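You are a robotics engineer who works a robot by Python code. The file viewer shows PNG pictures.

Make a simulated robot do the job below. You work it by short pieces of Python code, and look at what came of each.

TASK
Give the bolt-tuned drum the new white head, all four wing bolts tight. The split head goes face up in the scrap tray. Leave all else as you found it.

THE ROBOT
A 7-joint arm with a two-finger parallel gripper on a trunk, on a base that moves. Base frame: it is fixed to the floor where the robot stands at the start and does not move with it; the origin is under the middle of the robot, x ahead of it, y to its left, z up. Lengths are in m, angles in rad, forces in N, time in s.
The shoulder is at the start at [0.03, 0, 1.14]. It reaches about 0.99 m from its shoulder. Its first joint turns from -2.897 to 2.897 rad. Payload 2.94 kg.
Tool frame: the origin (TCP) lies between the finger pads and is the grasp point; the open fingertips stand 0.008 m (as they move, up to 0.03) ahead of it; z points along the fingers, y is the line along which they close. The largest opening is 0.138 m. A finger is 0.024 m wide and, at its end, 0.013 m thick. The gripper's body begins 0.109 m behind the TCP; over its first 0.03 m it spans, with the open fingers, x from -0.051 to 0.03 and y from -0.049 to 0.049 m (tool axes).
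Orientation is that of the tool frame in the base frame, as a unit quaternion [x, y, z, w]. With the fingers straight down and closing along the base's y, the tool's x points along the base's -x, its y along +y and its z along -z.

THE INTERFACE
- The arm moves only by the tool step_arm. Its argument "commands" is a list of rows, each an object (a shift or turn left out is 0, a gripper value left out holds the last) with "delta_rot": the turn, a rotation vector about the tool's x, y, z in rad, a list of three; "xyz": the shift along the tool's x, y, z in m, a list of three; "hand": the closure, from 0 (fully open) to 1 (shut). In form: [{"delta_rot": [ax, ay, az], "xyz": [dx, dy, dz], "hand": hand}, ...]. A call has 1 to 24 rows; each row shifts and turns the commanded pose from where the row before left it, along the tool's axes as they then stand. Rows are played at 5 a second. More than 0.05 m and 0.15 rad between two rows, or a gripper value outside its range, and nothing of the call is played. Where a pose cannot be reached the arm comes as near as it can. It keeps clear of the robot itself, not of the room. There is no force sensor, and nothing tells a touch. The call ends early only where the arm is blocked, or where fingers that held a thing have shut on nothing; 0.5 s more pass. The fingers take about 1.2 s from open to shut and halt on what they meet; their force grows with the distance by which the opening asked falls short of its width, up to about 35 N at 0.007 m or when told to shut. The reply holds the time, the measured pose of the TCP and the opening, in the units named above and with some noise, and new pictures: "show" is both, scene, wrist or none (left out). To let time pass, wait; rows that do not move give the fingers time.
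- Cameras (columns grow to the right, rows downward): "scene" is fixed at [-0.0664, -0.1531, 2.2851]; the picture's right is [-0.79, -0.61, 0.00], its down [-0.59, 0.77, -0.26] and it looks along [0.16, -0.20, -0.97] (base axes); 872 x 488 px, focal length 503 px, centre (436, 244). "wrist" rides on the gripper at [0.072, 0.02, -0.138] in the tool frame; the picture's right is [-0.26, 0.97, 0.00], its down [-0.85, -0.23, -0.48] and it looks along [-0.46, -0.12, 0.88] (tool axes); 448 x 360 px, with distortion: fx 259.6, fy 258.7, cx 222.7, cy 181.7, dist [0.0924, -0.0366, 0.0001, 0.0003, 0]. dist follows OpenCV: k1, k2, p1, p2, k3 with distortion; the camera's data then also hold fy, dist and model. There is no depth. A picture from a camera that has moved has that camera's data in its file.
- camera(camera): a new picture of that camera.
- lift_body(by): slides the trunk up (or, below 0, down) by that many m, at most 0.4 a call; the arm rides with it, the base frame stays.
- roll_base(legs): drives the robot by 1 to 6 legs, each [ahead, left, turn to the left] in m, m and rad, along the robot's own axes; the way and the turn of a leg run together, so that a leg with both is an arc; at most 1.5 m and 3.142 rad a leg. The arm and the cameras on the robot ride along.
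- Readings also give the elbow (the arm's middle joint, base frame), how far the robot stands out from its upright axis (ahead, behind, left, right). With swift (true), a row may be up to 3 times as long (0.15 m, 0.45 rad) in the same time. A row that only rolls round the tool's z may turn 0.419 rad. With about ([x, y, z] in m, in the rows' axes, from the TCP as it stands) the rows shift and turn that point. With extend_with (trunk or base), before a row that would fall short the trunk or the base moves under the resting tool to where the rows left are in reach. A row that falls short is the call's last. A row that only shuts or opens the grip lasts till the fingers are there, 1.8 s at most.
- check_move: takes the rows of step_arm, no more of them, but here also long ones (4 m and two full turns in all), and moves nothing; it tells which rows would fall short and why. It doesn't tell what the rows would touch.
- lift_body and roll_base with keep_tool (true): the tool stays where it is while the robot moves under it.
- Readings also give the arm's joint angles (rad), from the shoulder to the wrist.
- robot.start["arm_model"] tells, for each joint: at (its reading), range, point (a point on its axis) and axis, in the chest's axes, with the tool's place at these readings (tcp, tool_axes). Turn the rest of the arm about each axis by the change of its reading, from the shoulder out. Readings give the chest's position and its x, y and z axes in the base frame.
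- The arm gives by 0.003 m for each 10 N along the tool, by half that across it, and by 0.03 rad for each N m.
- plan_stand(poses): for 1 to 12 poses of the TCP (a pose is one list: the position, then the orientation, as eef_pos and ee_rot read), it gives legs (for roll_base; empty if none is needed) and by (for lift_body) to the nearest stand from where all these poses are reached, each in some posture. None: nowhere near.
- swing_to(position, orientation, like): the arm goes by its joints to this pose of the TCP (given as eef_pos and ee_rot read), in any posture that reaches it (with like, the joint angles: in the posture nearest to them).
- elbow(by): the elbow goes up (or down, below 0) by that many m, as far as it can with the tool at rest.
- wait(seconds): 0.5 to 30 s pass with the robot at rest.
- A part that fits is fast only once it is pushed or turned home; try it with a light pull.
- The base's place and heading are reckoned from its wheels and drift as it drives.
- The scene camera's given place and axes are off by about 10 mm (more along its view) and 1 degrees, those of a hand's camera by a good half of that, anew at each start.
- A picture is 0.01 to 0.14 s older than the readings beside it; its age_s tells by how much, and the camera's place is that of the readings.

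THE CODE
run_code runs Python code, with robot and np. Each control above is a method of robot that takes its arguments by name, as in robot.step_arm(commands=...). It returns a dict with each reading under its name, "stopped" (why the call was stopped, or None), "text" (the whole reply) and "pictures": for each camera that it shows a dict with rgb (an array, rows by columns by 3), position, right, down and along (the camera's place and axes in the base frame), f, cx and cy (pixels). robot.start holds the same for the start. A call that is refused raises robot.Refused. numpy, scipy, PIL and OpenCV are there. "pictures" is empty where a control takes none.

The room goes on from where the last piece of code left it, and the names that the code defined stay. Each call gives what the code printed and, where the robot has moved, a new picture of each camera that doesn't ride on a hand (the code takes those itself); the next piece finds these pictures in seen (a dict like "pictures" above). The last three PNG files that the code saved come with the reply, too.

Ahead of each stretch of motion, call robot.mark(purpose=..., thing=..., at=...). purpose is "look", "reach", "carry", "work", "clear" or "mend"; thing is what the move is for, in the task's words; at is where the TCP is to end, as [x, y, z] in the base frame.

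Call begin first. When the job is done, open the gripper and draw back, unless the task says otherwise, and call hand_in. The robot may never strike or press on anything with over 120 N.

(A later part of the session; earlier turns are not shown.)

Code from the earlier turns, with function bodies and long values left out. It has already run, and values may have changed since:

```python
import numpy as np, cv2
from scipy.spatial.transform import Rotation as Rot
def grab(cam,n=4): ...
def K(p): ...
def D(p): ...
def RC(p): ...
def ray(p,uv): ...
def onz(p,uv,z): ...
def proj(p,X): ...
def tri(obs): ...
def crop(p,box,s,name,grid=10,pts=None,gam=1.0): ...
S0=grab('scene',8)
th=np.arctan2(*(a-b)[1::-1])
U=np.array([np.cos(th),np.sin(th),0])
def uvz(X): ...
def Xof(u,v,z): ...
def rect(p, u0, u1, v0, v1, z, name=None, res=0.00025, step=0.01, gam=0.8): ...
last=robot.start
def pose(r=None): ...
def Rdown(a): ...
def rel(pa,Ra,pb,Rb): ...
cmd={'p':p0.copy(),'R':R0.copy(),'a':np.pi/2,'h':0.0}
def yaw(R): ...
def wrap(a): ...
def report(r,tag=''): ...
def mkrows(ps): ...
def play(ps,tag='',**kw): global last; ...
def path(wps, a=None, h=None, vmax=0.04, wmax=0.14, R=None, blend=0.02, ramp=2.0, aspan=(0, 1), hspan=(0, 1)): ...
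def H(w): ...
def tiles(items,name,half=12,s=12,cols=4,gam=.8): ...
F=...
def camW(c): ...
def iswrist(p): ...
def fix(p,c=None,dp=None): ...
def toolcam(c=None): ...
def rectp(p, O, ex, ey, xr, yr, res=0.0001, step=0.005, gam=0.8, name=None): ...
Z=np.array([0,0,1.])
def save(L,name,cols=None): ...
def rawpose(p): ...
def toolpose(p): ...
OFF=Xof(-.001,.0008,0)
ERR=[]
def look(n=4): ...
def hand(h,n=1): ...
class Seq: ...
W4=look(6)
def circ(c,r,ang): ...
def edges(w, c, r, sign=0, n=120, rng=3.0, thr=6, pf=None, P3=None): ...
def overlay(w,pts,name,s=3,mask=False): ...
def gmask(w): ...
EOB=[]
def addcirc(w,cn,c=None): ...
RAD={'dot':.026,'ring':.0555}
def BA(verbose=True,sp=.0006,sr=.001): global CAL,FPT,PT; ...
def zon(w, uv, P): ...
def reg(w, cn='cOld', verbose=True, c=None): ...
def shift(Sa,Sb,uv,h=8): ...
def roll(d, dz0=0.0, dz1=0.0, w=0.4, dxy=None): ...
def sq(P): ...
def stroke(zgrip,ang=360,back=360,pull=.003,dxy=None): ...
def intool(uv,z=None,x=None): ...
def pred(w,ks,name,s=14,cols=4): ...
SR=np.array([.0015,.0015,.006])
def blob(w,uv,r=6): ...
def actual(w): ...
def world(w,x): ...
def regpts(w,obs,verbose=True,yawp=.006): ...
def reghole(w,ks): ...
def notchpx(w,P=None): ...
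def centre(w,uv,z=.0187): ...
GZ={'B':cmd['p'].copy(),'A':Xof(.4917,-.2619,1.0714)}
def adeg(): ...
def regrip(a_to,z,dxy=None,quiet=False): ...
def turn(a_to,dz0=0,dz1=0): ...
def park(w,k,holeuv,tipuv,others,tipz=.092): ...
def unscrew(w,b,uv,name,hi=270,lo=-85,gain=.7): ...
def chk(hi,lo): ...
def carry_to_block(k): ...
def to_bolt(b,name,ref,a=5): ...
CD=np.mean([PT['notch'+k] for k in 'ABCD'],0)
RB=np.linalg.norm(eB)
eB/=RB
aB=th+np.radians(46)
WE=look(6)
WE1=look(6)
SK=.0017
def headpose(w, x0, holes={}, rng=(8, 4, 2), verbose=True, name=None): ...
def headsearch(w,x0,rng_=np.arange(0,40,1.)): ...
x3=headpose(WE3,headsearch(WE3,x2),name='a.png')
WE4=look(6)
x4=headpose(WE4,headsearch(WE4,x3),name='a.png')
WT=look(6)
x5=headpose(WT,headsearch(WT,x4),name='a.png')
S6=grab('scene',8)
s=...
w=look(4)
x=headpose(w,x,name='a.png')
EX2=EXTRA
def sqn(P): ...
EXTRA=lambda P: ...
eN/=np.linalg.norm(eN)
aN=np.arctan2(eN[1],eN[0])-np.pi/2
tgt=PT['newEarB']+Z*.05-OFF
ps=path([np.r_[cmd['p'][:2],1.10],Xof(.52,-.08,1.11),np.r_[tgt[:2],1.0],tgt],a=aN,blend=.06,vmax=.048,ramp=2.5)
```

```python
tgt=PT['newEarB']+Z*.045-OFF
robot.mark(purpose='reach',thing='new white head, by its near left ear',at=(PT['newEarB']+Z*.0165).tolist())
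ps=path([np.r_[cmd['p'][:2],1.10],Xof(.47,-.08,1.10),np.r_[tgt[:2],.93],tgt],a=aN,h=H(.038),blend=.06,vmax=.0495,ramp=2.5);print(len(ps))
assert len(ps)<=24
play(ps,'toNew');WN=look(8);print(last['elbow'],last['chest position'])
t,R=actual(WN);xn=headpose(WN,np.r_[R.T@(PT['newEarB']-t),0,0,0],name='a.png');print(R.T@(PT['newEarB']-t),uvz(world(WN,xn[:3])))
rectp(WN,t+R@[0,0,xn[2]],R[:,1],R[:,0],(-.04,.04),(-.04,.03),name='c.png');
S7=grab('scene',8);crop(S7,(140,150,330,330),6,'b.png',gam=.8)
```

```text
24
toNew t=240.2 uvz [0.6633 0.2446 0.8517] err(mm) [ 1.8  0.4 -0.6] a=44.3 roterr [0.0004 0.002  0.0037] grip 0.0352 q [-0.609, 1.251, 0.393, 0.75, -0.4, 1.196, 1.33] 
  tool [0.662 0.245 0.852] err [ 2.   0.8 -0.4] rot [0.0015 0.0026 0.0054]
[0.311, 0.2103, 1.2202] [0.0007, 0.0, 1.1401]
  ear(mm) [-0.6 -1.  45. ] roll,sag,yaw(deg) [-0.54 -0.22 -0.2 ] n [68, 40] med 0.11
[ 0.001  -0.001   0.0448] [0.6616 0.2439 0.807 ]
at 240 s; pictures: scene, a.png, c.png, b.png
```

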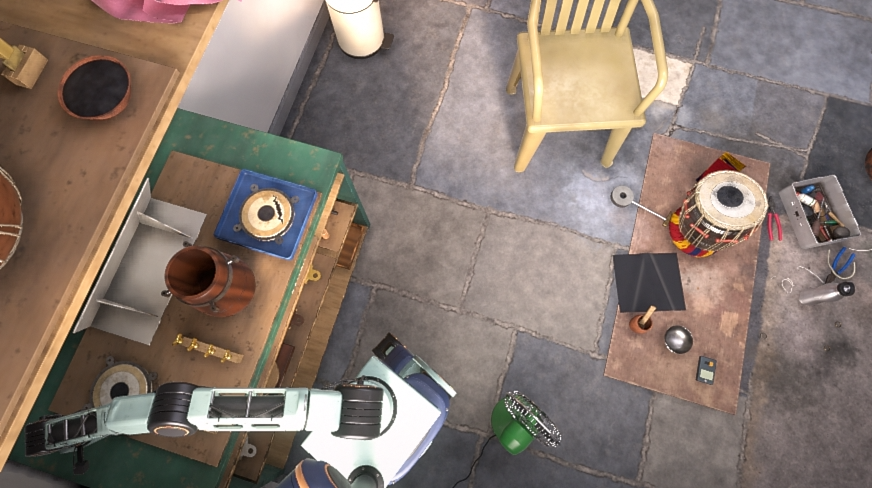

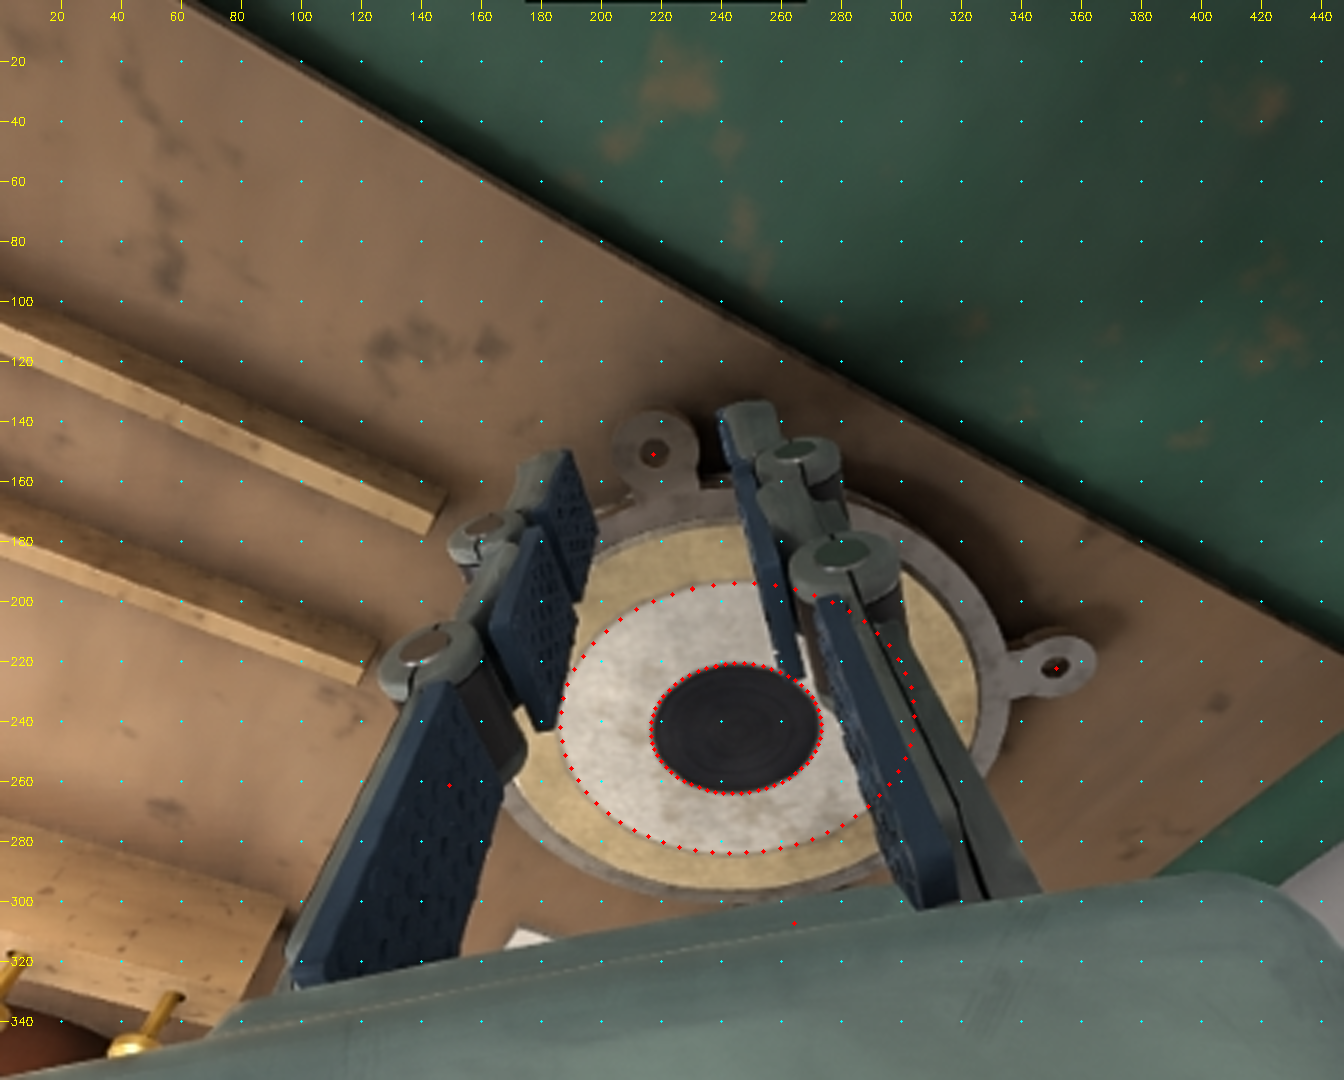

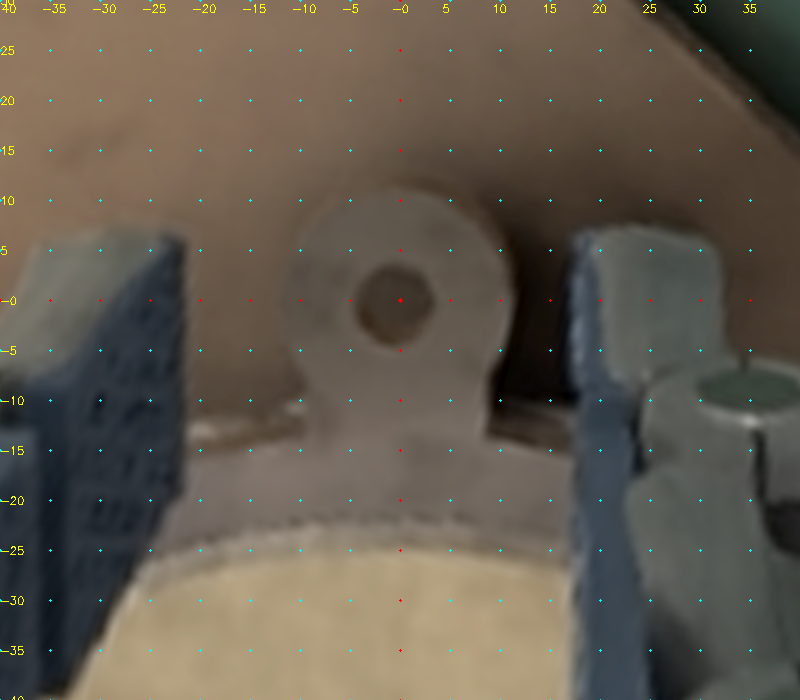

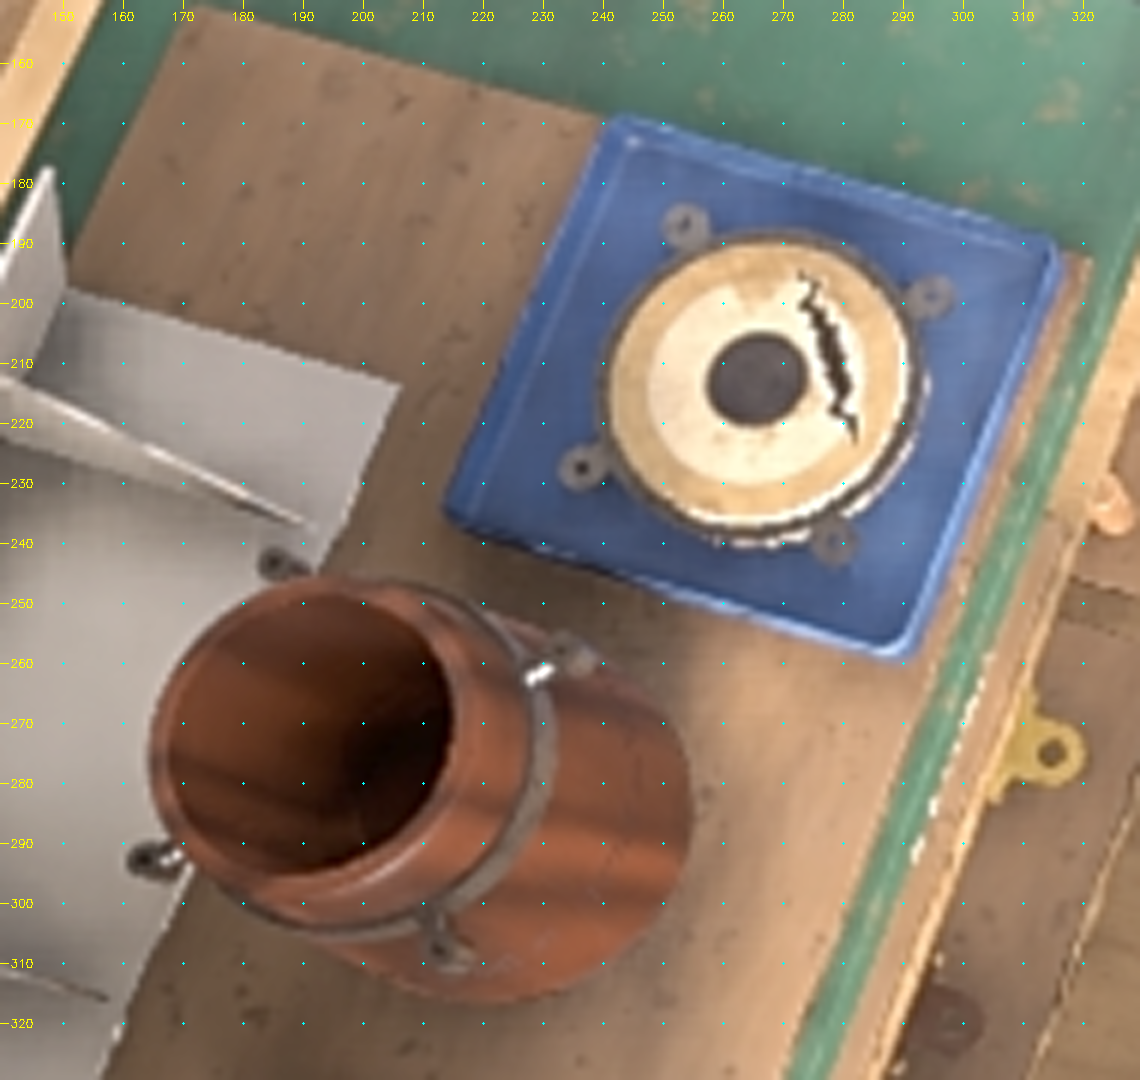

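```python
play(path([cmd['p']+cmd['R']@np.array([-.0014,-.0008,.0295])],vmax=.011),'down');w=look(6)
xn=headpose(w,[.001,0,.0155,0,0,0]);print(ERR[-1])
t,R=actual(w);rectp(w,t+R@[0,0,xn[2]],R[:,1],R[:,0],(-.04,.04),(-.04,.03),name='c.png')
d=np.clip(xn[:3]-[.0017,.0001,.0152],-.002,.002);print(d)
if abs(xn[1])<.002 and abs(xn[0]-.001)<.002 and abs(xn[2]-.0155)<.002:
    with Seq() as s:
        s.add([(cmd['p']+cmd['R']@d,cmd['R'].copy(),cmd['a'],H(.029))]);s.add(hand(1.))
    play(s.ps,'grip');WN1=look(6);xn1=headpose(WN1,[.0017,0,.015,0,0,0],name='a.png')
    save([cv2.resize(x['rgb'][120:220,170:290],None,fx=6,fy=6,interpolation=cv2.INTER_CUBIC) for x in(WE1,WN1)],'b.png')
```

```text
down t=241.5 uvz [0.6628 0.2428 0.8223] err(mm) [ 0.9  0.1 -0.5] a=44.3 roterr [-0.0015  0.0024  0.0037] grip 0.0352 q [-0.611, 1.293, 0.38, 0.75, -0.401, 1.152, 1.326] 
  tool [0.662  0.2429 0.8227] err [ 1.2 -0.4 -0.2] rot [0.0004 0.0011 0.005 ]
  ear(mm) [-0.1  0.  17.4] roll,sag,yaw(deg) [-0.21 -0.53  0.02] n [65, 31] med 0.12
[ 0.0012 -0.0004 -0.0002]
[-0.0018 -0.0001  0.002 ]
grip t=242.2 uvz [0.6633 0.2428 0.8221] err(mm) [0.2 1.5 1.3] a=44.3 roterr [-0.0015  0.0024  0.0037] grip 0.02 q [-0.609, 1.299, 0.38, 0.742, -0.401, 1.154, 1.323] 
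  tool [0.6629 0.2423 0.8213] err [0.8 1.1 1.2] rot [0.001  0.0015 0.006 ]
  ear(mm) [ 2.3  0.  14.6] roll,sag,yaw(deg) [-0.55 -0.29 -0.11] n [45, 29] med 0.12
at 242 s; pictures: scene, c.png, a.png, b.png
```

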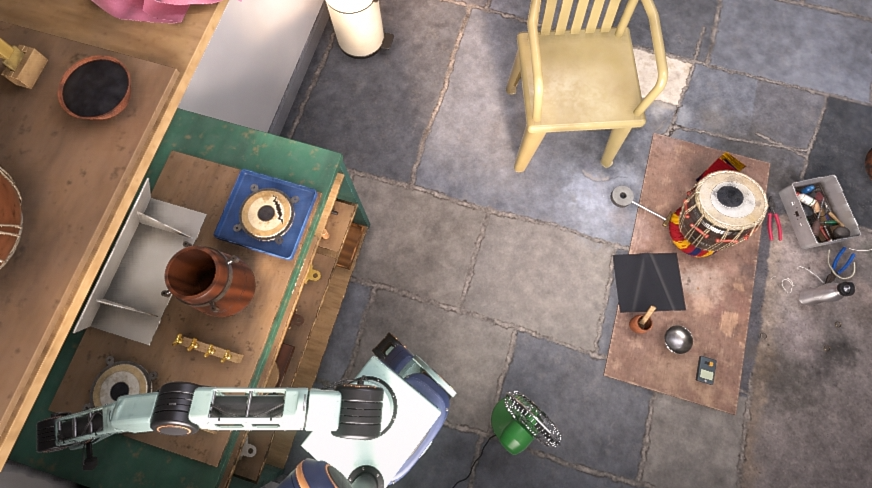

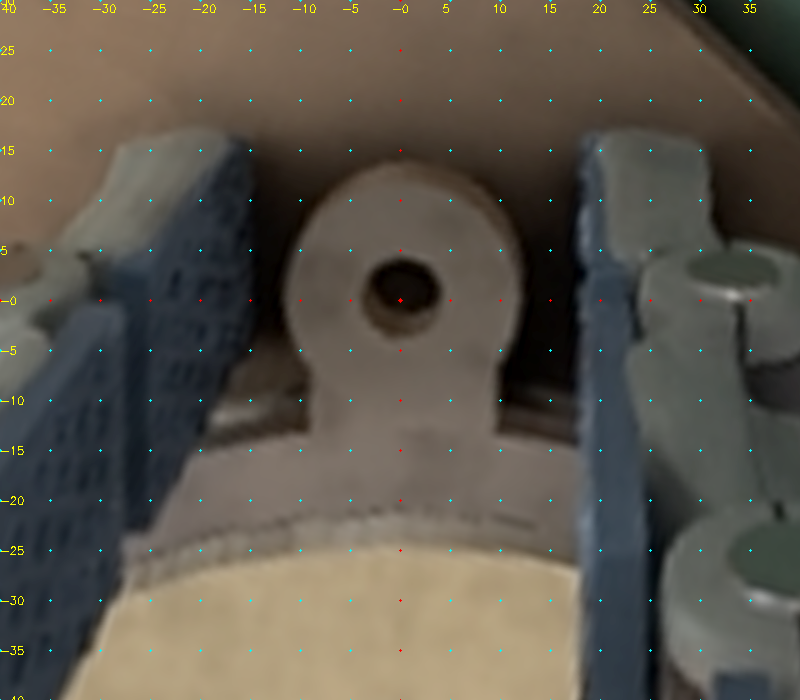

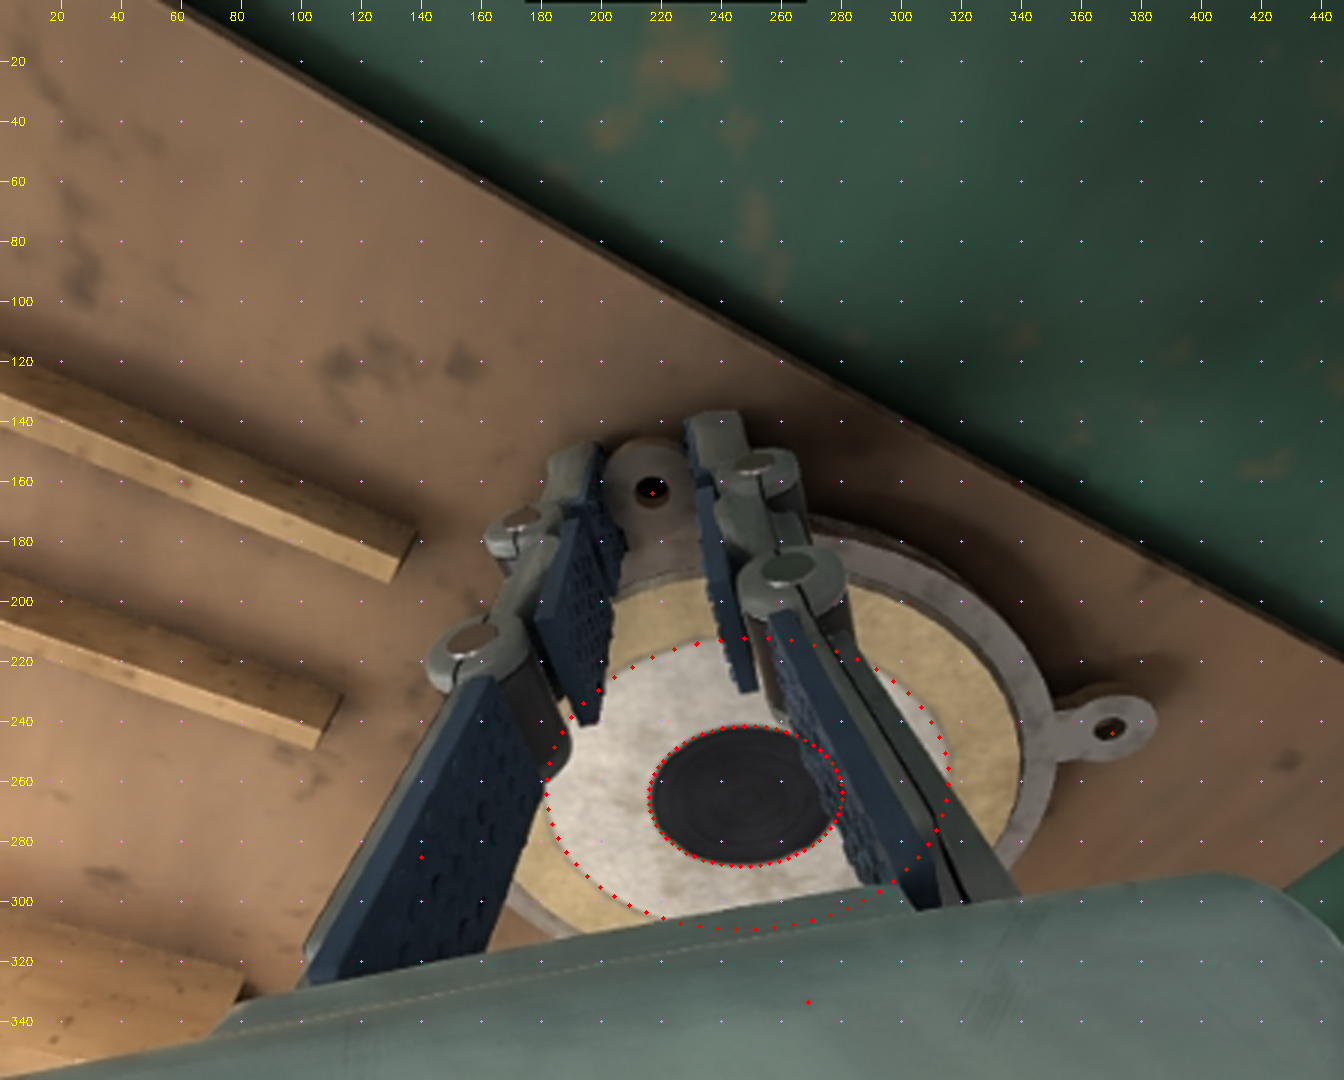

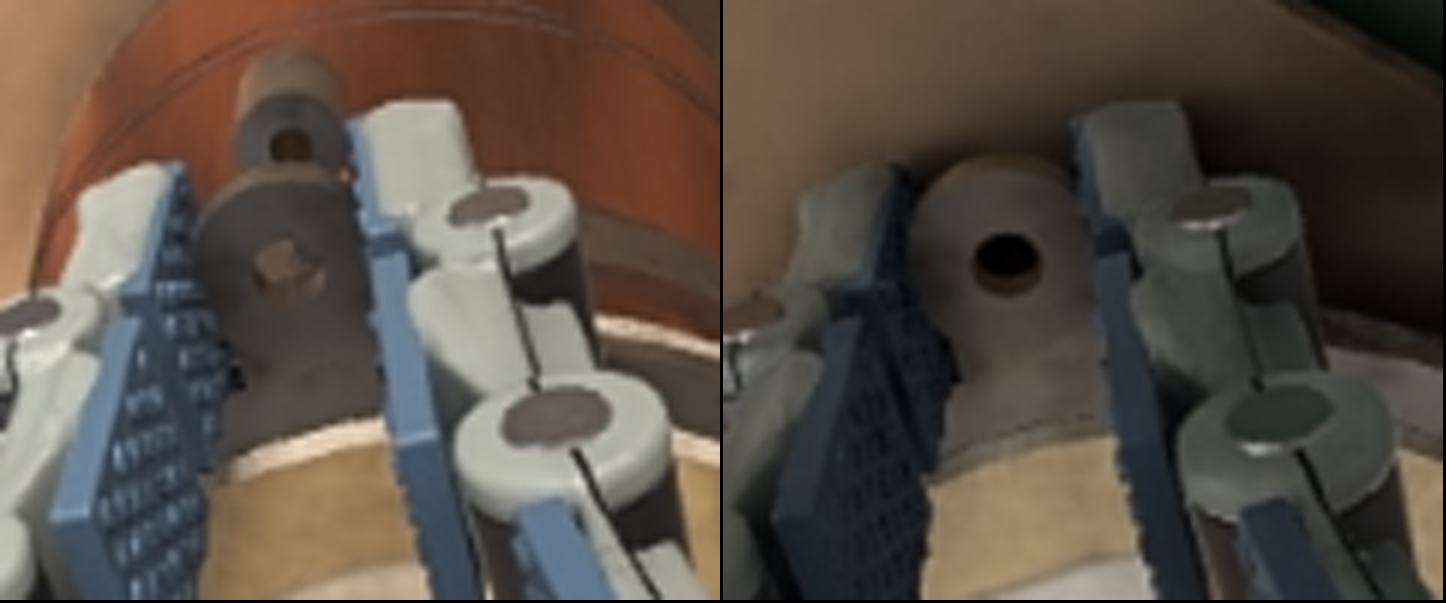

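```python
robot.mark(purpose='carry',thing='new white head onto the drum',at=np.r_[GZ['B'][:2],1.047].tolist())
play(path([cmd['p']+Z*.035-eN*.001,cmd['p']+Z*.065],vmax=.011,ramp=3),'lift');WN2=look(6)
xn2=headpose(WN2,headsearch(WN2,xn1),name='a.png')
```

```text
lift t=244.6 uvz [0.6626 0.2427 0.8839] err(mm) [-0.5  1.3 -1.9] a=44.3 roterr [0.     0.     0.0037] grip 0.02 q [-0.606, 1.192, 0.382, 0.771, -0.377, 1.229, 1.323] 
  tool [0.6625 0.2423 0.885 ] err [-0.1  1.2 -1.5] rot [0.0007 0.0009 0.0059]
  ear(mm) [ 2.3  0.  14.4] roll,sag,yaw(deg) [-0.6   0.19 -0.09] n [45, 30] med 0.12
at 245 s; pictures: scene, a.png
```

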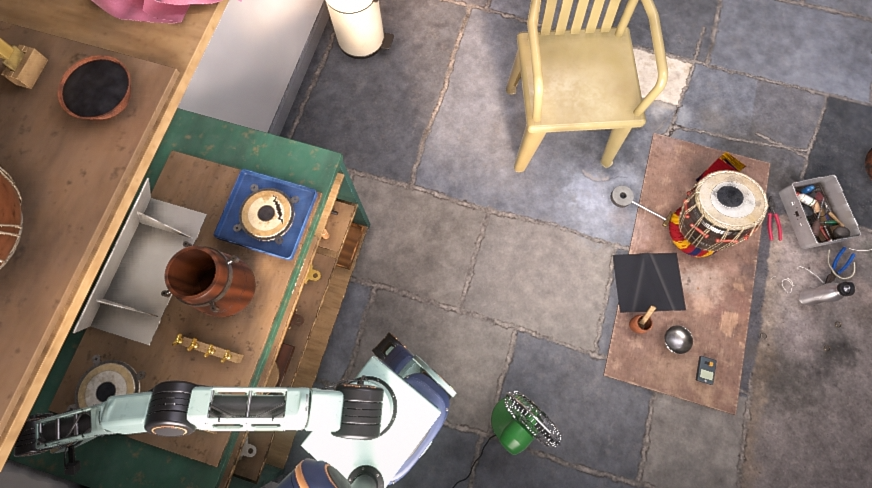

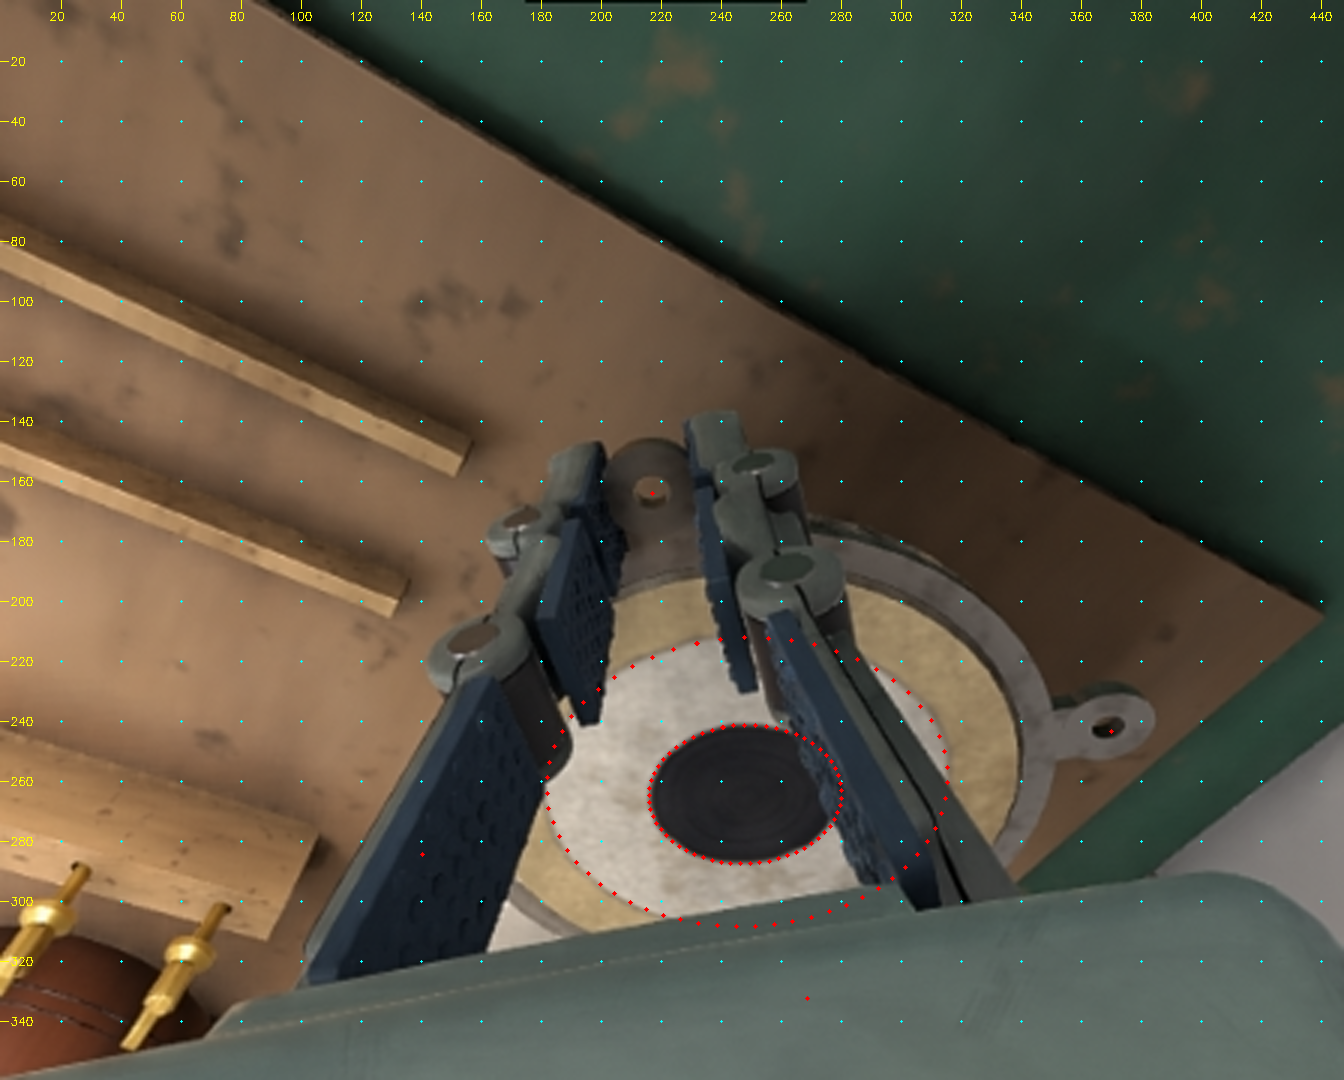

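```python
tgt=np.r_[GZ['B'][:2],1.095]-eB*.0015
ps=path([Xof(.635,.225,1.04),Xof(.56,.07,1.12),np.r_[tgt[:2],1.125],tgt],a=aB,blend=.06,vmax=.03,ramp=4);print(len(ps))
print(robot.check_move(commands=mkrows(ps))['text'])
play(ps,'carry');WN3=look(8)
xn3=headpose(WN3,headsearch(WN3,xn2),name='b.png')
pred(WN3,['lugB','lugC',world(WN3,xn3[:3]),world(WN3,xn3[:3]+Rot.from_rotvec(xn3[3:]).apply([-RB,RB,0]))],'a.png',s=20,cols=2)
```

```text
23
every row is in reach
carry t=249.6 uvz [ 0.4898 -0.1234  1.0947] err(mm) [-1.   1.9 -0.3] a=46.0 roterr [0.0024 0.0016 0.0064] grip 0.02 q [0.213, 0.328, 0.422, 1.672, -0.147, 1.175, 0.656] 
  tool [ 0.4902 -0.1242  1.0947] err [-0.3  1.5 -0.5] rot [ 0.0025 -0.      0.0073]
  ear(mm) [ 2.3  0.  14.4] roll,sag,yaw(deg) [-0.66  0.24 -0.11] n [45, 33] med 0.12
lugB [218.9 125.4]
lugC [328.9 186. ]
[0.5001 0.0601 1.0804] [216.9 164. ]
[0.6286 0.1111 1.0808] [369.9 243.4]
at 250 s; pictures: scene, b.png, a.png
```

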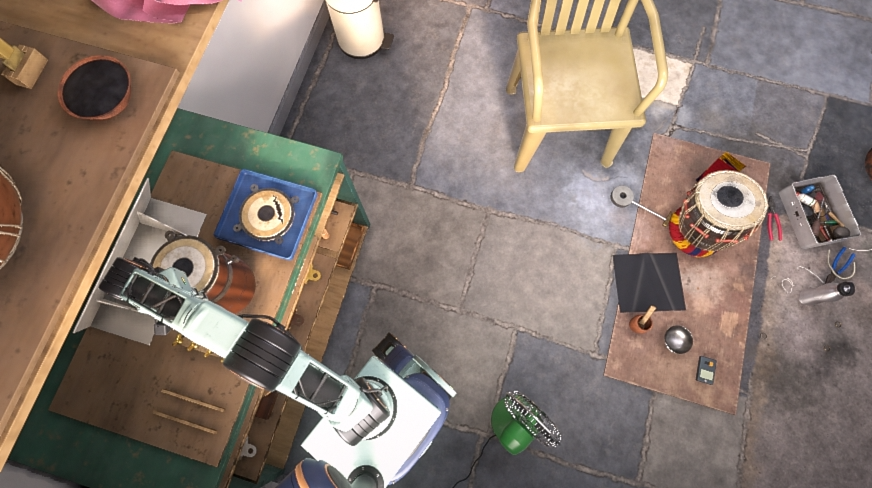

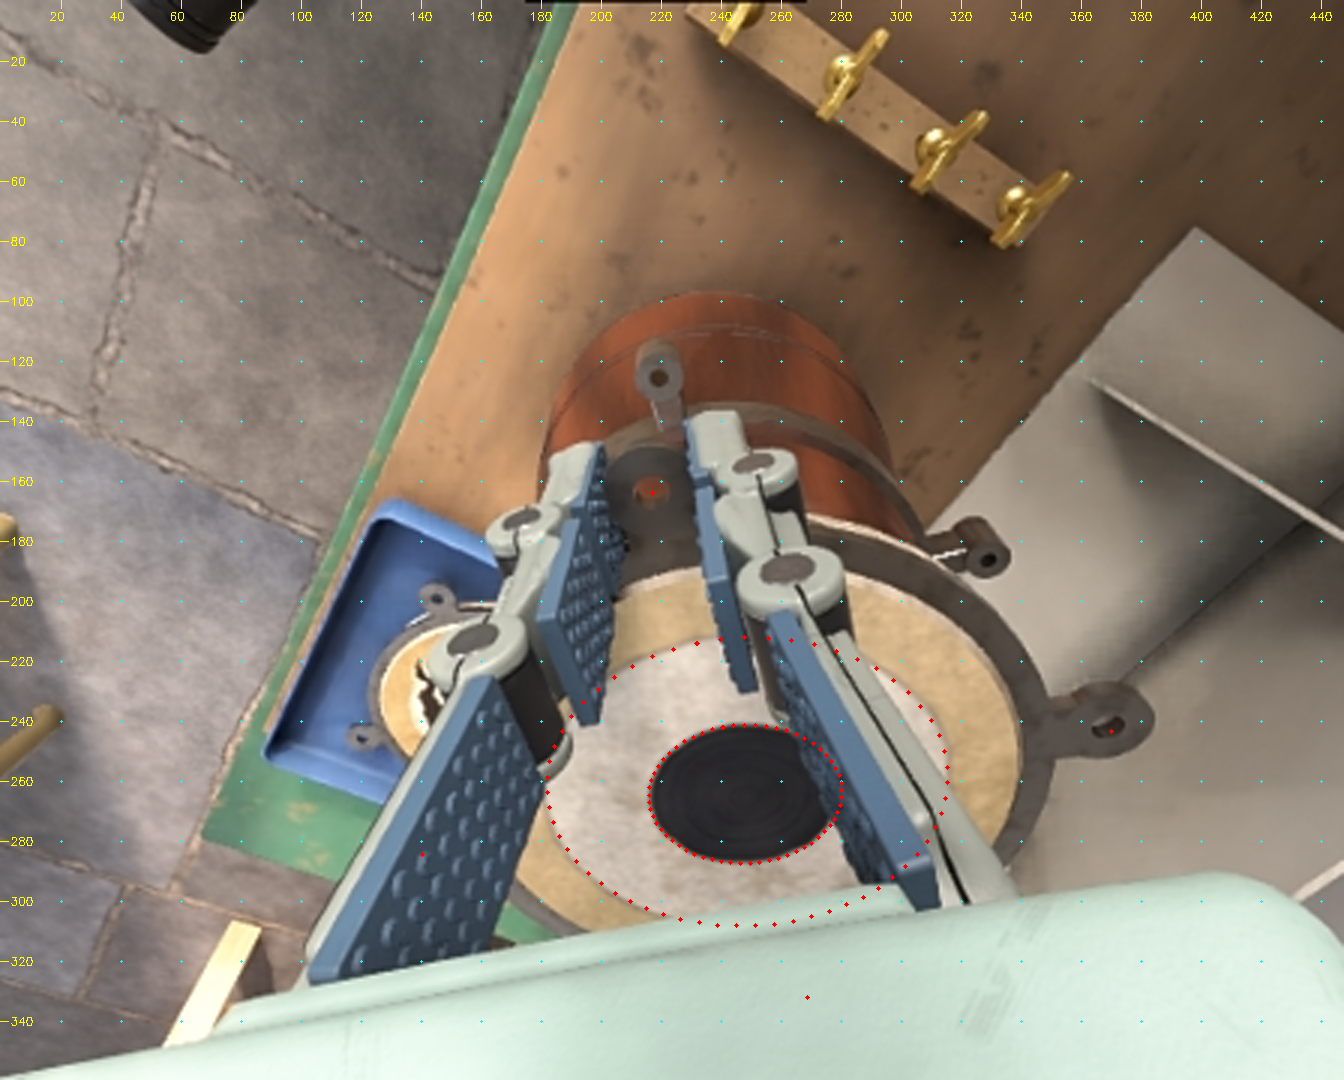

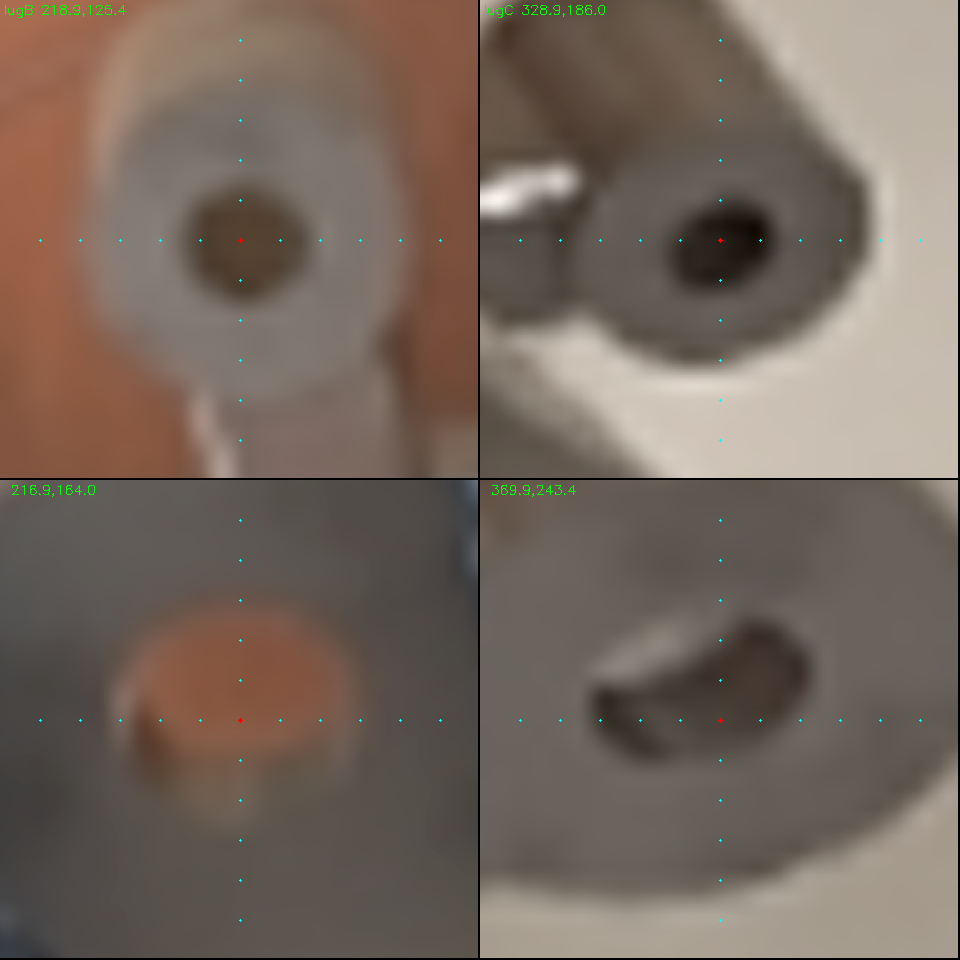

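```python
EPH={'B':[0,0,0],'C':[-RB,RB,0],'A':[-RB,-RB,0],'D':[-2*RB,0,0]}
def misalign(w,x):
    E={k:world(w,x[:3]+Rot.from_rotvec(x[3:]).apply(v)) for k,v in EPH.items()}
    for k in E: print('  ear',k,np.round(uvz(E[k]-np.r_[PT['notch'+k][:2],CD[2]])*1e3,1))
    c=np.mean(list(E.values()),0)
    ang=np.mean([np.cross(PT['notch'+k]-CD,E[k]-c)[2]/RB**2 for k in E]);print('  centre',np.round(uvz(c-CD)*1e3,1),'yaw',np.degrees(ang).round(2))
    return c-CD,ang
def reglugs(w,ks=('lugB','lugC')): return regpts(w,[(PT[k],blob(w,proj(fix(w),PT[k])[0],5)) for k in ks])
HO={0:(216.6,163.6),1:(368.9,241.8)}
xn3=headpose(WN3,xn3,HO);reglugs(WN3);dc,da=misalign(WN3,xn3)
print('old head as it sat:');xo=headpose(WE,[0,0,.016,0,0,0],{0:(218.4,166.5),1:(370.2,242.7)});regpts(WE,[(PT['lugB'],(219.2,145.5)),(PT['lugC'],F['lugC'][0][1])]);misalign(WE,xo)
```

```text
ear(mm) [ 2.3 -0.2 14.6] roll,sag,yaw(deg) [ 0.05  0.28 -0.22] n [45, 33] med 0.15
  reg tool [ 0.4899 -0.1242  1.0946] vs cmd [-1.   1.1 -0.4] yaw -0.0018 res [-0.01  0.01  0.   -0.01]
  ear B [-1.   0.2 48.9]
  ear C [-0.9 -0.  48. ]
  ear A [-1.2  0.2 48.7]
  ear D [-1.2  0.1 47.9]
  centre [-1.1  0.1 48.4] yaw -0.09
old head as it sat:
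  ear(mm) [ 0.3  0.5 14.2] roll,sag,yaw(deg) [ 0.42  0.36 -0.43] n [64, 25] med 0.19
  reg tool [ 0.4884 -0.1229  1.0467] vs cmd [-0.7  0.6 -0.3] yaw -0.0034 res [-0.01  0.01  0.01 -0.01]
  ear B [-0.6  0.5  1.4]
  ear C [-0.5  0.8  0.1]
  ear A [-0.4  0.6  1.4]
  ear D [-0.4  0.9  0.1]
  centre [-0.5  0.7  0.8] yaw 0.1
at 250 s; pictures: none, as the robot has not moved
```

```python
play(path([cmd['p']+U*.0008-Z*.029],vmax=.011),'down');WN4=look(8)
xn4=headpose(WN4,xn3,HO);reglugs(WN4);dc,da=misalign(WN4,xn4)
if np.linalg.norm(dc[:2])<.0012:
    c=-dc*[.7,.7,0] if np.linalg.norm(dc[:2])>.0004 else 0*dc
    play(path([cmd['p']+c-Z*.004,cmd['p']+c-Z*(dc[2]-.0003)],vmax=.005),'seat');WN5=look(8)
    print('in hand',shift(WN4,WN5,(245,265),22),shift(WN4,WN5,(369,242),8))
    xn5=headpose(WN5,xn4,name='b.png');headpose(WN4,xn4)
    pred(WN5,['lugB','lugC',world(WN5,xn5[:3]),world(WN5,xn5[:3]+Rot.from_rotvec(xn5[3:]).apply([-RB,RB,0]))],'a.png',s=20,cols=2)
```

```text
down t=251.0 uvz [ 0.4911 -0.1226  1.064 ] err(mm) [-0.6  2.7 -2. ] a=46.0 roterr [ 0.002  -0.0004  0.0064] grip 0.02 q [0.204, 0.358, 0.414, 1.719, -0.161, 1.1, 0.668] 
  tool [ 0.491  -0.1236  1.0652] err [-0.3  2.6 -1.5] rot [0.0018 0.0003 0.0067]
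  ear(mm) [ 2.3 -0.2 14.7] roll,sag,yaw(deg) [ 0.03  0.27 -0.22] n [45, 33] med 0.15
  reg tool [ 0.491  -0.1238  1.0648] vs cmd [-0.6  1.5 -1.2] yaw -0.0 res [ 0.01  0.01 -0.01 -0.01]
  ear B [ 0.1  0.5 18.9]
  ear C [ 0.3  0.2 18.2]
  ear A [-0.2  0.6 18.7]
  ear D [-0.2  0.3 18. ]
  centre [ 0.   0.4 18.5] yaw -0.16
seat t=252.6 uvz [ 0.4899 -0.1226  1.0464] err(mm) [-1.7  2.7 -1.4] a=46.0 roterr [ 0.002  -0.0004  0.0064] grip 0.02 q [0.197, 0.377, 0.407, 1.749, -0.171, 1.051, 0.677] 
  tool [ 0.4903 -0.1237  1.0474] err [-1.8  2.5 -1. ] rot [0.0035 0.0007 0.0056]
in hand (array([-0.01, -0.03]), 1.0) (array([0.04, 0.14]), 0.938)
  ear(mm) [ 2.3 -0.2 14.5] roll,sag,yaw(deg) [-0.7   0.22 -0.23] n [45, 33] med 0.12
  ear(mm) [ 2.3 -0.2 14.5] roll,sag,yaw(deg) [-0.66  0.22 -0.23] n [45, 33] med 0.13
lugB [217.9 143.3]
lugC [347.  212.2]
[0.4999 0.0604 1.0329] [216.6 164.1]
[0.6282 0.1118 1.0333] [369.9 243.2]
at 253 s; pictures: scene, b.png, a.png
```

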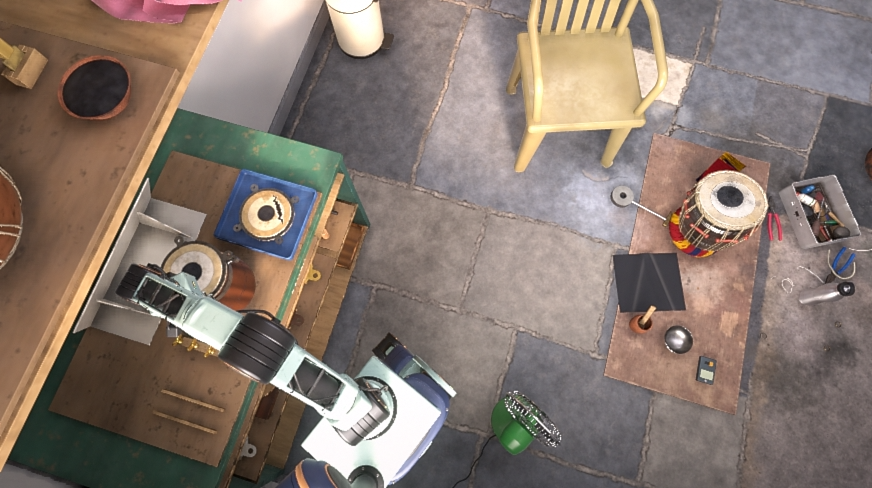

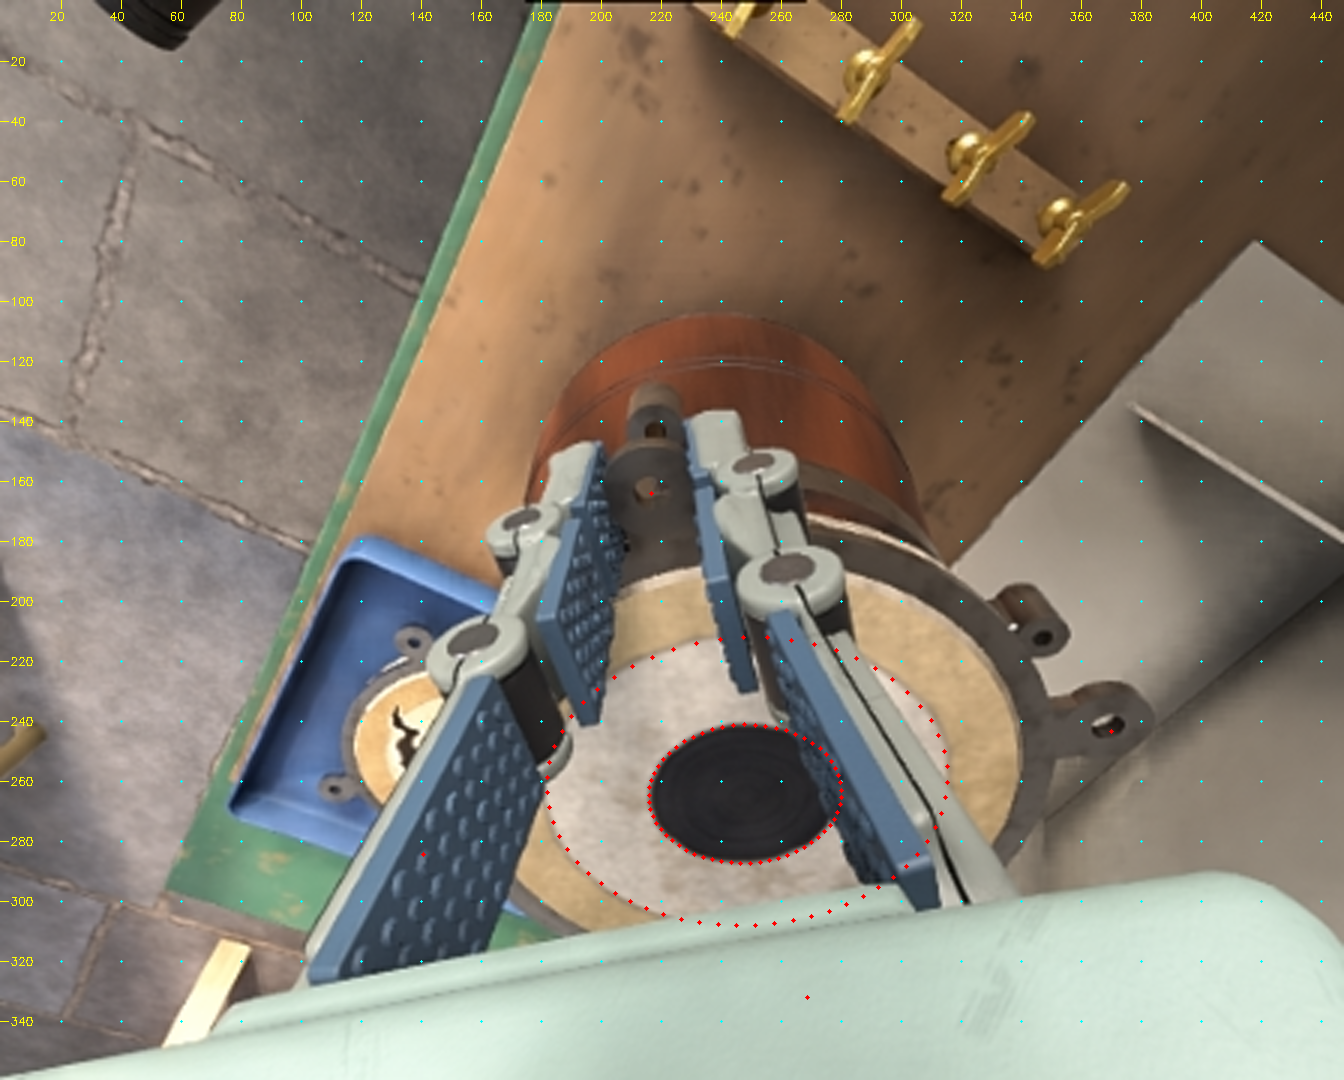

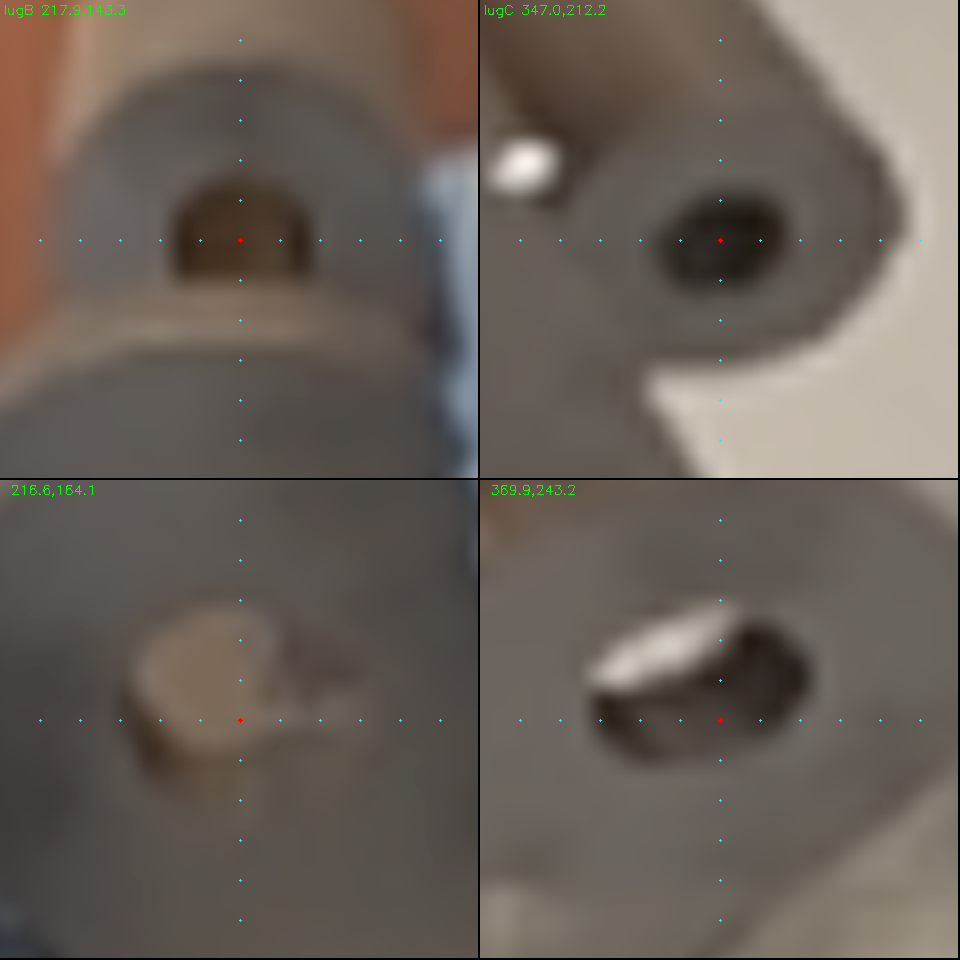

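```python
xn5=headpose(WN5,xn4,HO);regpts(WN5,[(PT['lugB'],(218.0,143.6)),(PT['lugC'],blob(WN5,(347.2,212.4),5))]);dc,da=misalign(WN5,xn5)
c=-dc*[.8,.8,0]
play(path([cmd['p']+c-Z*.0003,cmd['p']+c-Z*(dc[2]+.001)],vmax=.002),'home');WN6=look(8)
print('in hand',shift(WN4,WN6,(245,265),22),shift(WN4,WN6,(369,242),8),'lugs',shift(WN5,WN6,(218,139),4),shift(WN5,WN6,(347,210),7))
robot.mark(purpose='clear',thing='new white head on the drum',at=(cmd['p']+Z*.04).tolist())
play(hand(H(.034)),'open');WN7=look(8)
xn7=headpose(WN7,xn5,name='b.png')
pred(WN7,['lugB','lugC',world(WN7,xn7[:3]),world(WN7,xn7[:3]+Rot.from_rotvec(xn7[3:]).apply([-RB,RB,0]))],'a.png',s=20,cols=2)
```

```text
ear(mm) [ 2.3 -0.2 14.7] roll,sag,yaw(deg) [ 0.02  0.28 -0.23] n [45, 33] med 0.14
  reg tool [ 0.4901 -0.1236  1.0472] vs cmd [-1.5  1.8 -0.6] yaw 0.0011 res [ 0. -0. -0.  0.]
  ear B [-0.8  0.8  1.4]
  ear C [-0.7  0.4  0.5]
  ear A [-1.1  0.8  1.2]
  ear D [-1.1  0.5  0.3]
  centre [-0.9  0.6  0.9] yaw -0.15
home t=253.4 uvz [ 0.4912 -0.1248  1.0461] err(mm) [-1.3  1.1  0.1] a=46.0 roterr [ 0.0008 -0.0063  0.0044] grip 0.02 q [0.197, 0.379, 0.405, 1.749, -0.175, 1.045, 0.679] 
  tool [ 0.4914 -0.1249  1.046 ] err [-1.   1.1  0.1] rot [ 0.0023 -0.0075  0.0062]
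in hand (array([-0.02, -0.02]), 1.0) (array([0.07, 0.13]), 0.95) lugs (array([-1.12, -1.51]), 0.963) (array([-0.43, -1.37]), 0.985)
open t=254.2 uvz [ 0.4911 -0.1232  1.0443] err(mm) [-1.3  2.6 -1.7] a=46.0 roterr [-0.0035  0.0028  0.0064] grip 0.0337 q [0.201, 0.384, 0.407, 1.745, -0.168, 1.049, 0.67] 
  tool [ 0.4914 -0.1244  1.0454] err [-0.9  2.  -1.2] rot [-0.0023  0.0033  0.0066]
  ear(mm) [ 1.5 -0.2 15.5] roll,sag,yaw(deg) [-0.03 -0.58 -0.08] n [63, 27] med 0.11
lugB [216.8 143. ]
lugC [347.1 212.2]
[0.502  0.0599 1.0299] [216.9 164.5]
[0.6305 0.1109 1.0308] [369.1 243.5]
at 254 s; pictures: scene, b.png, a.png
```

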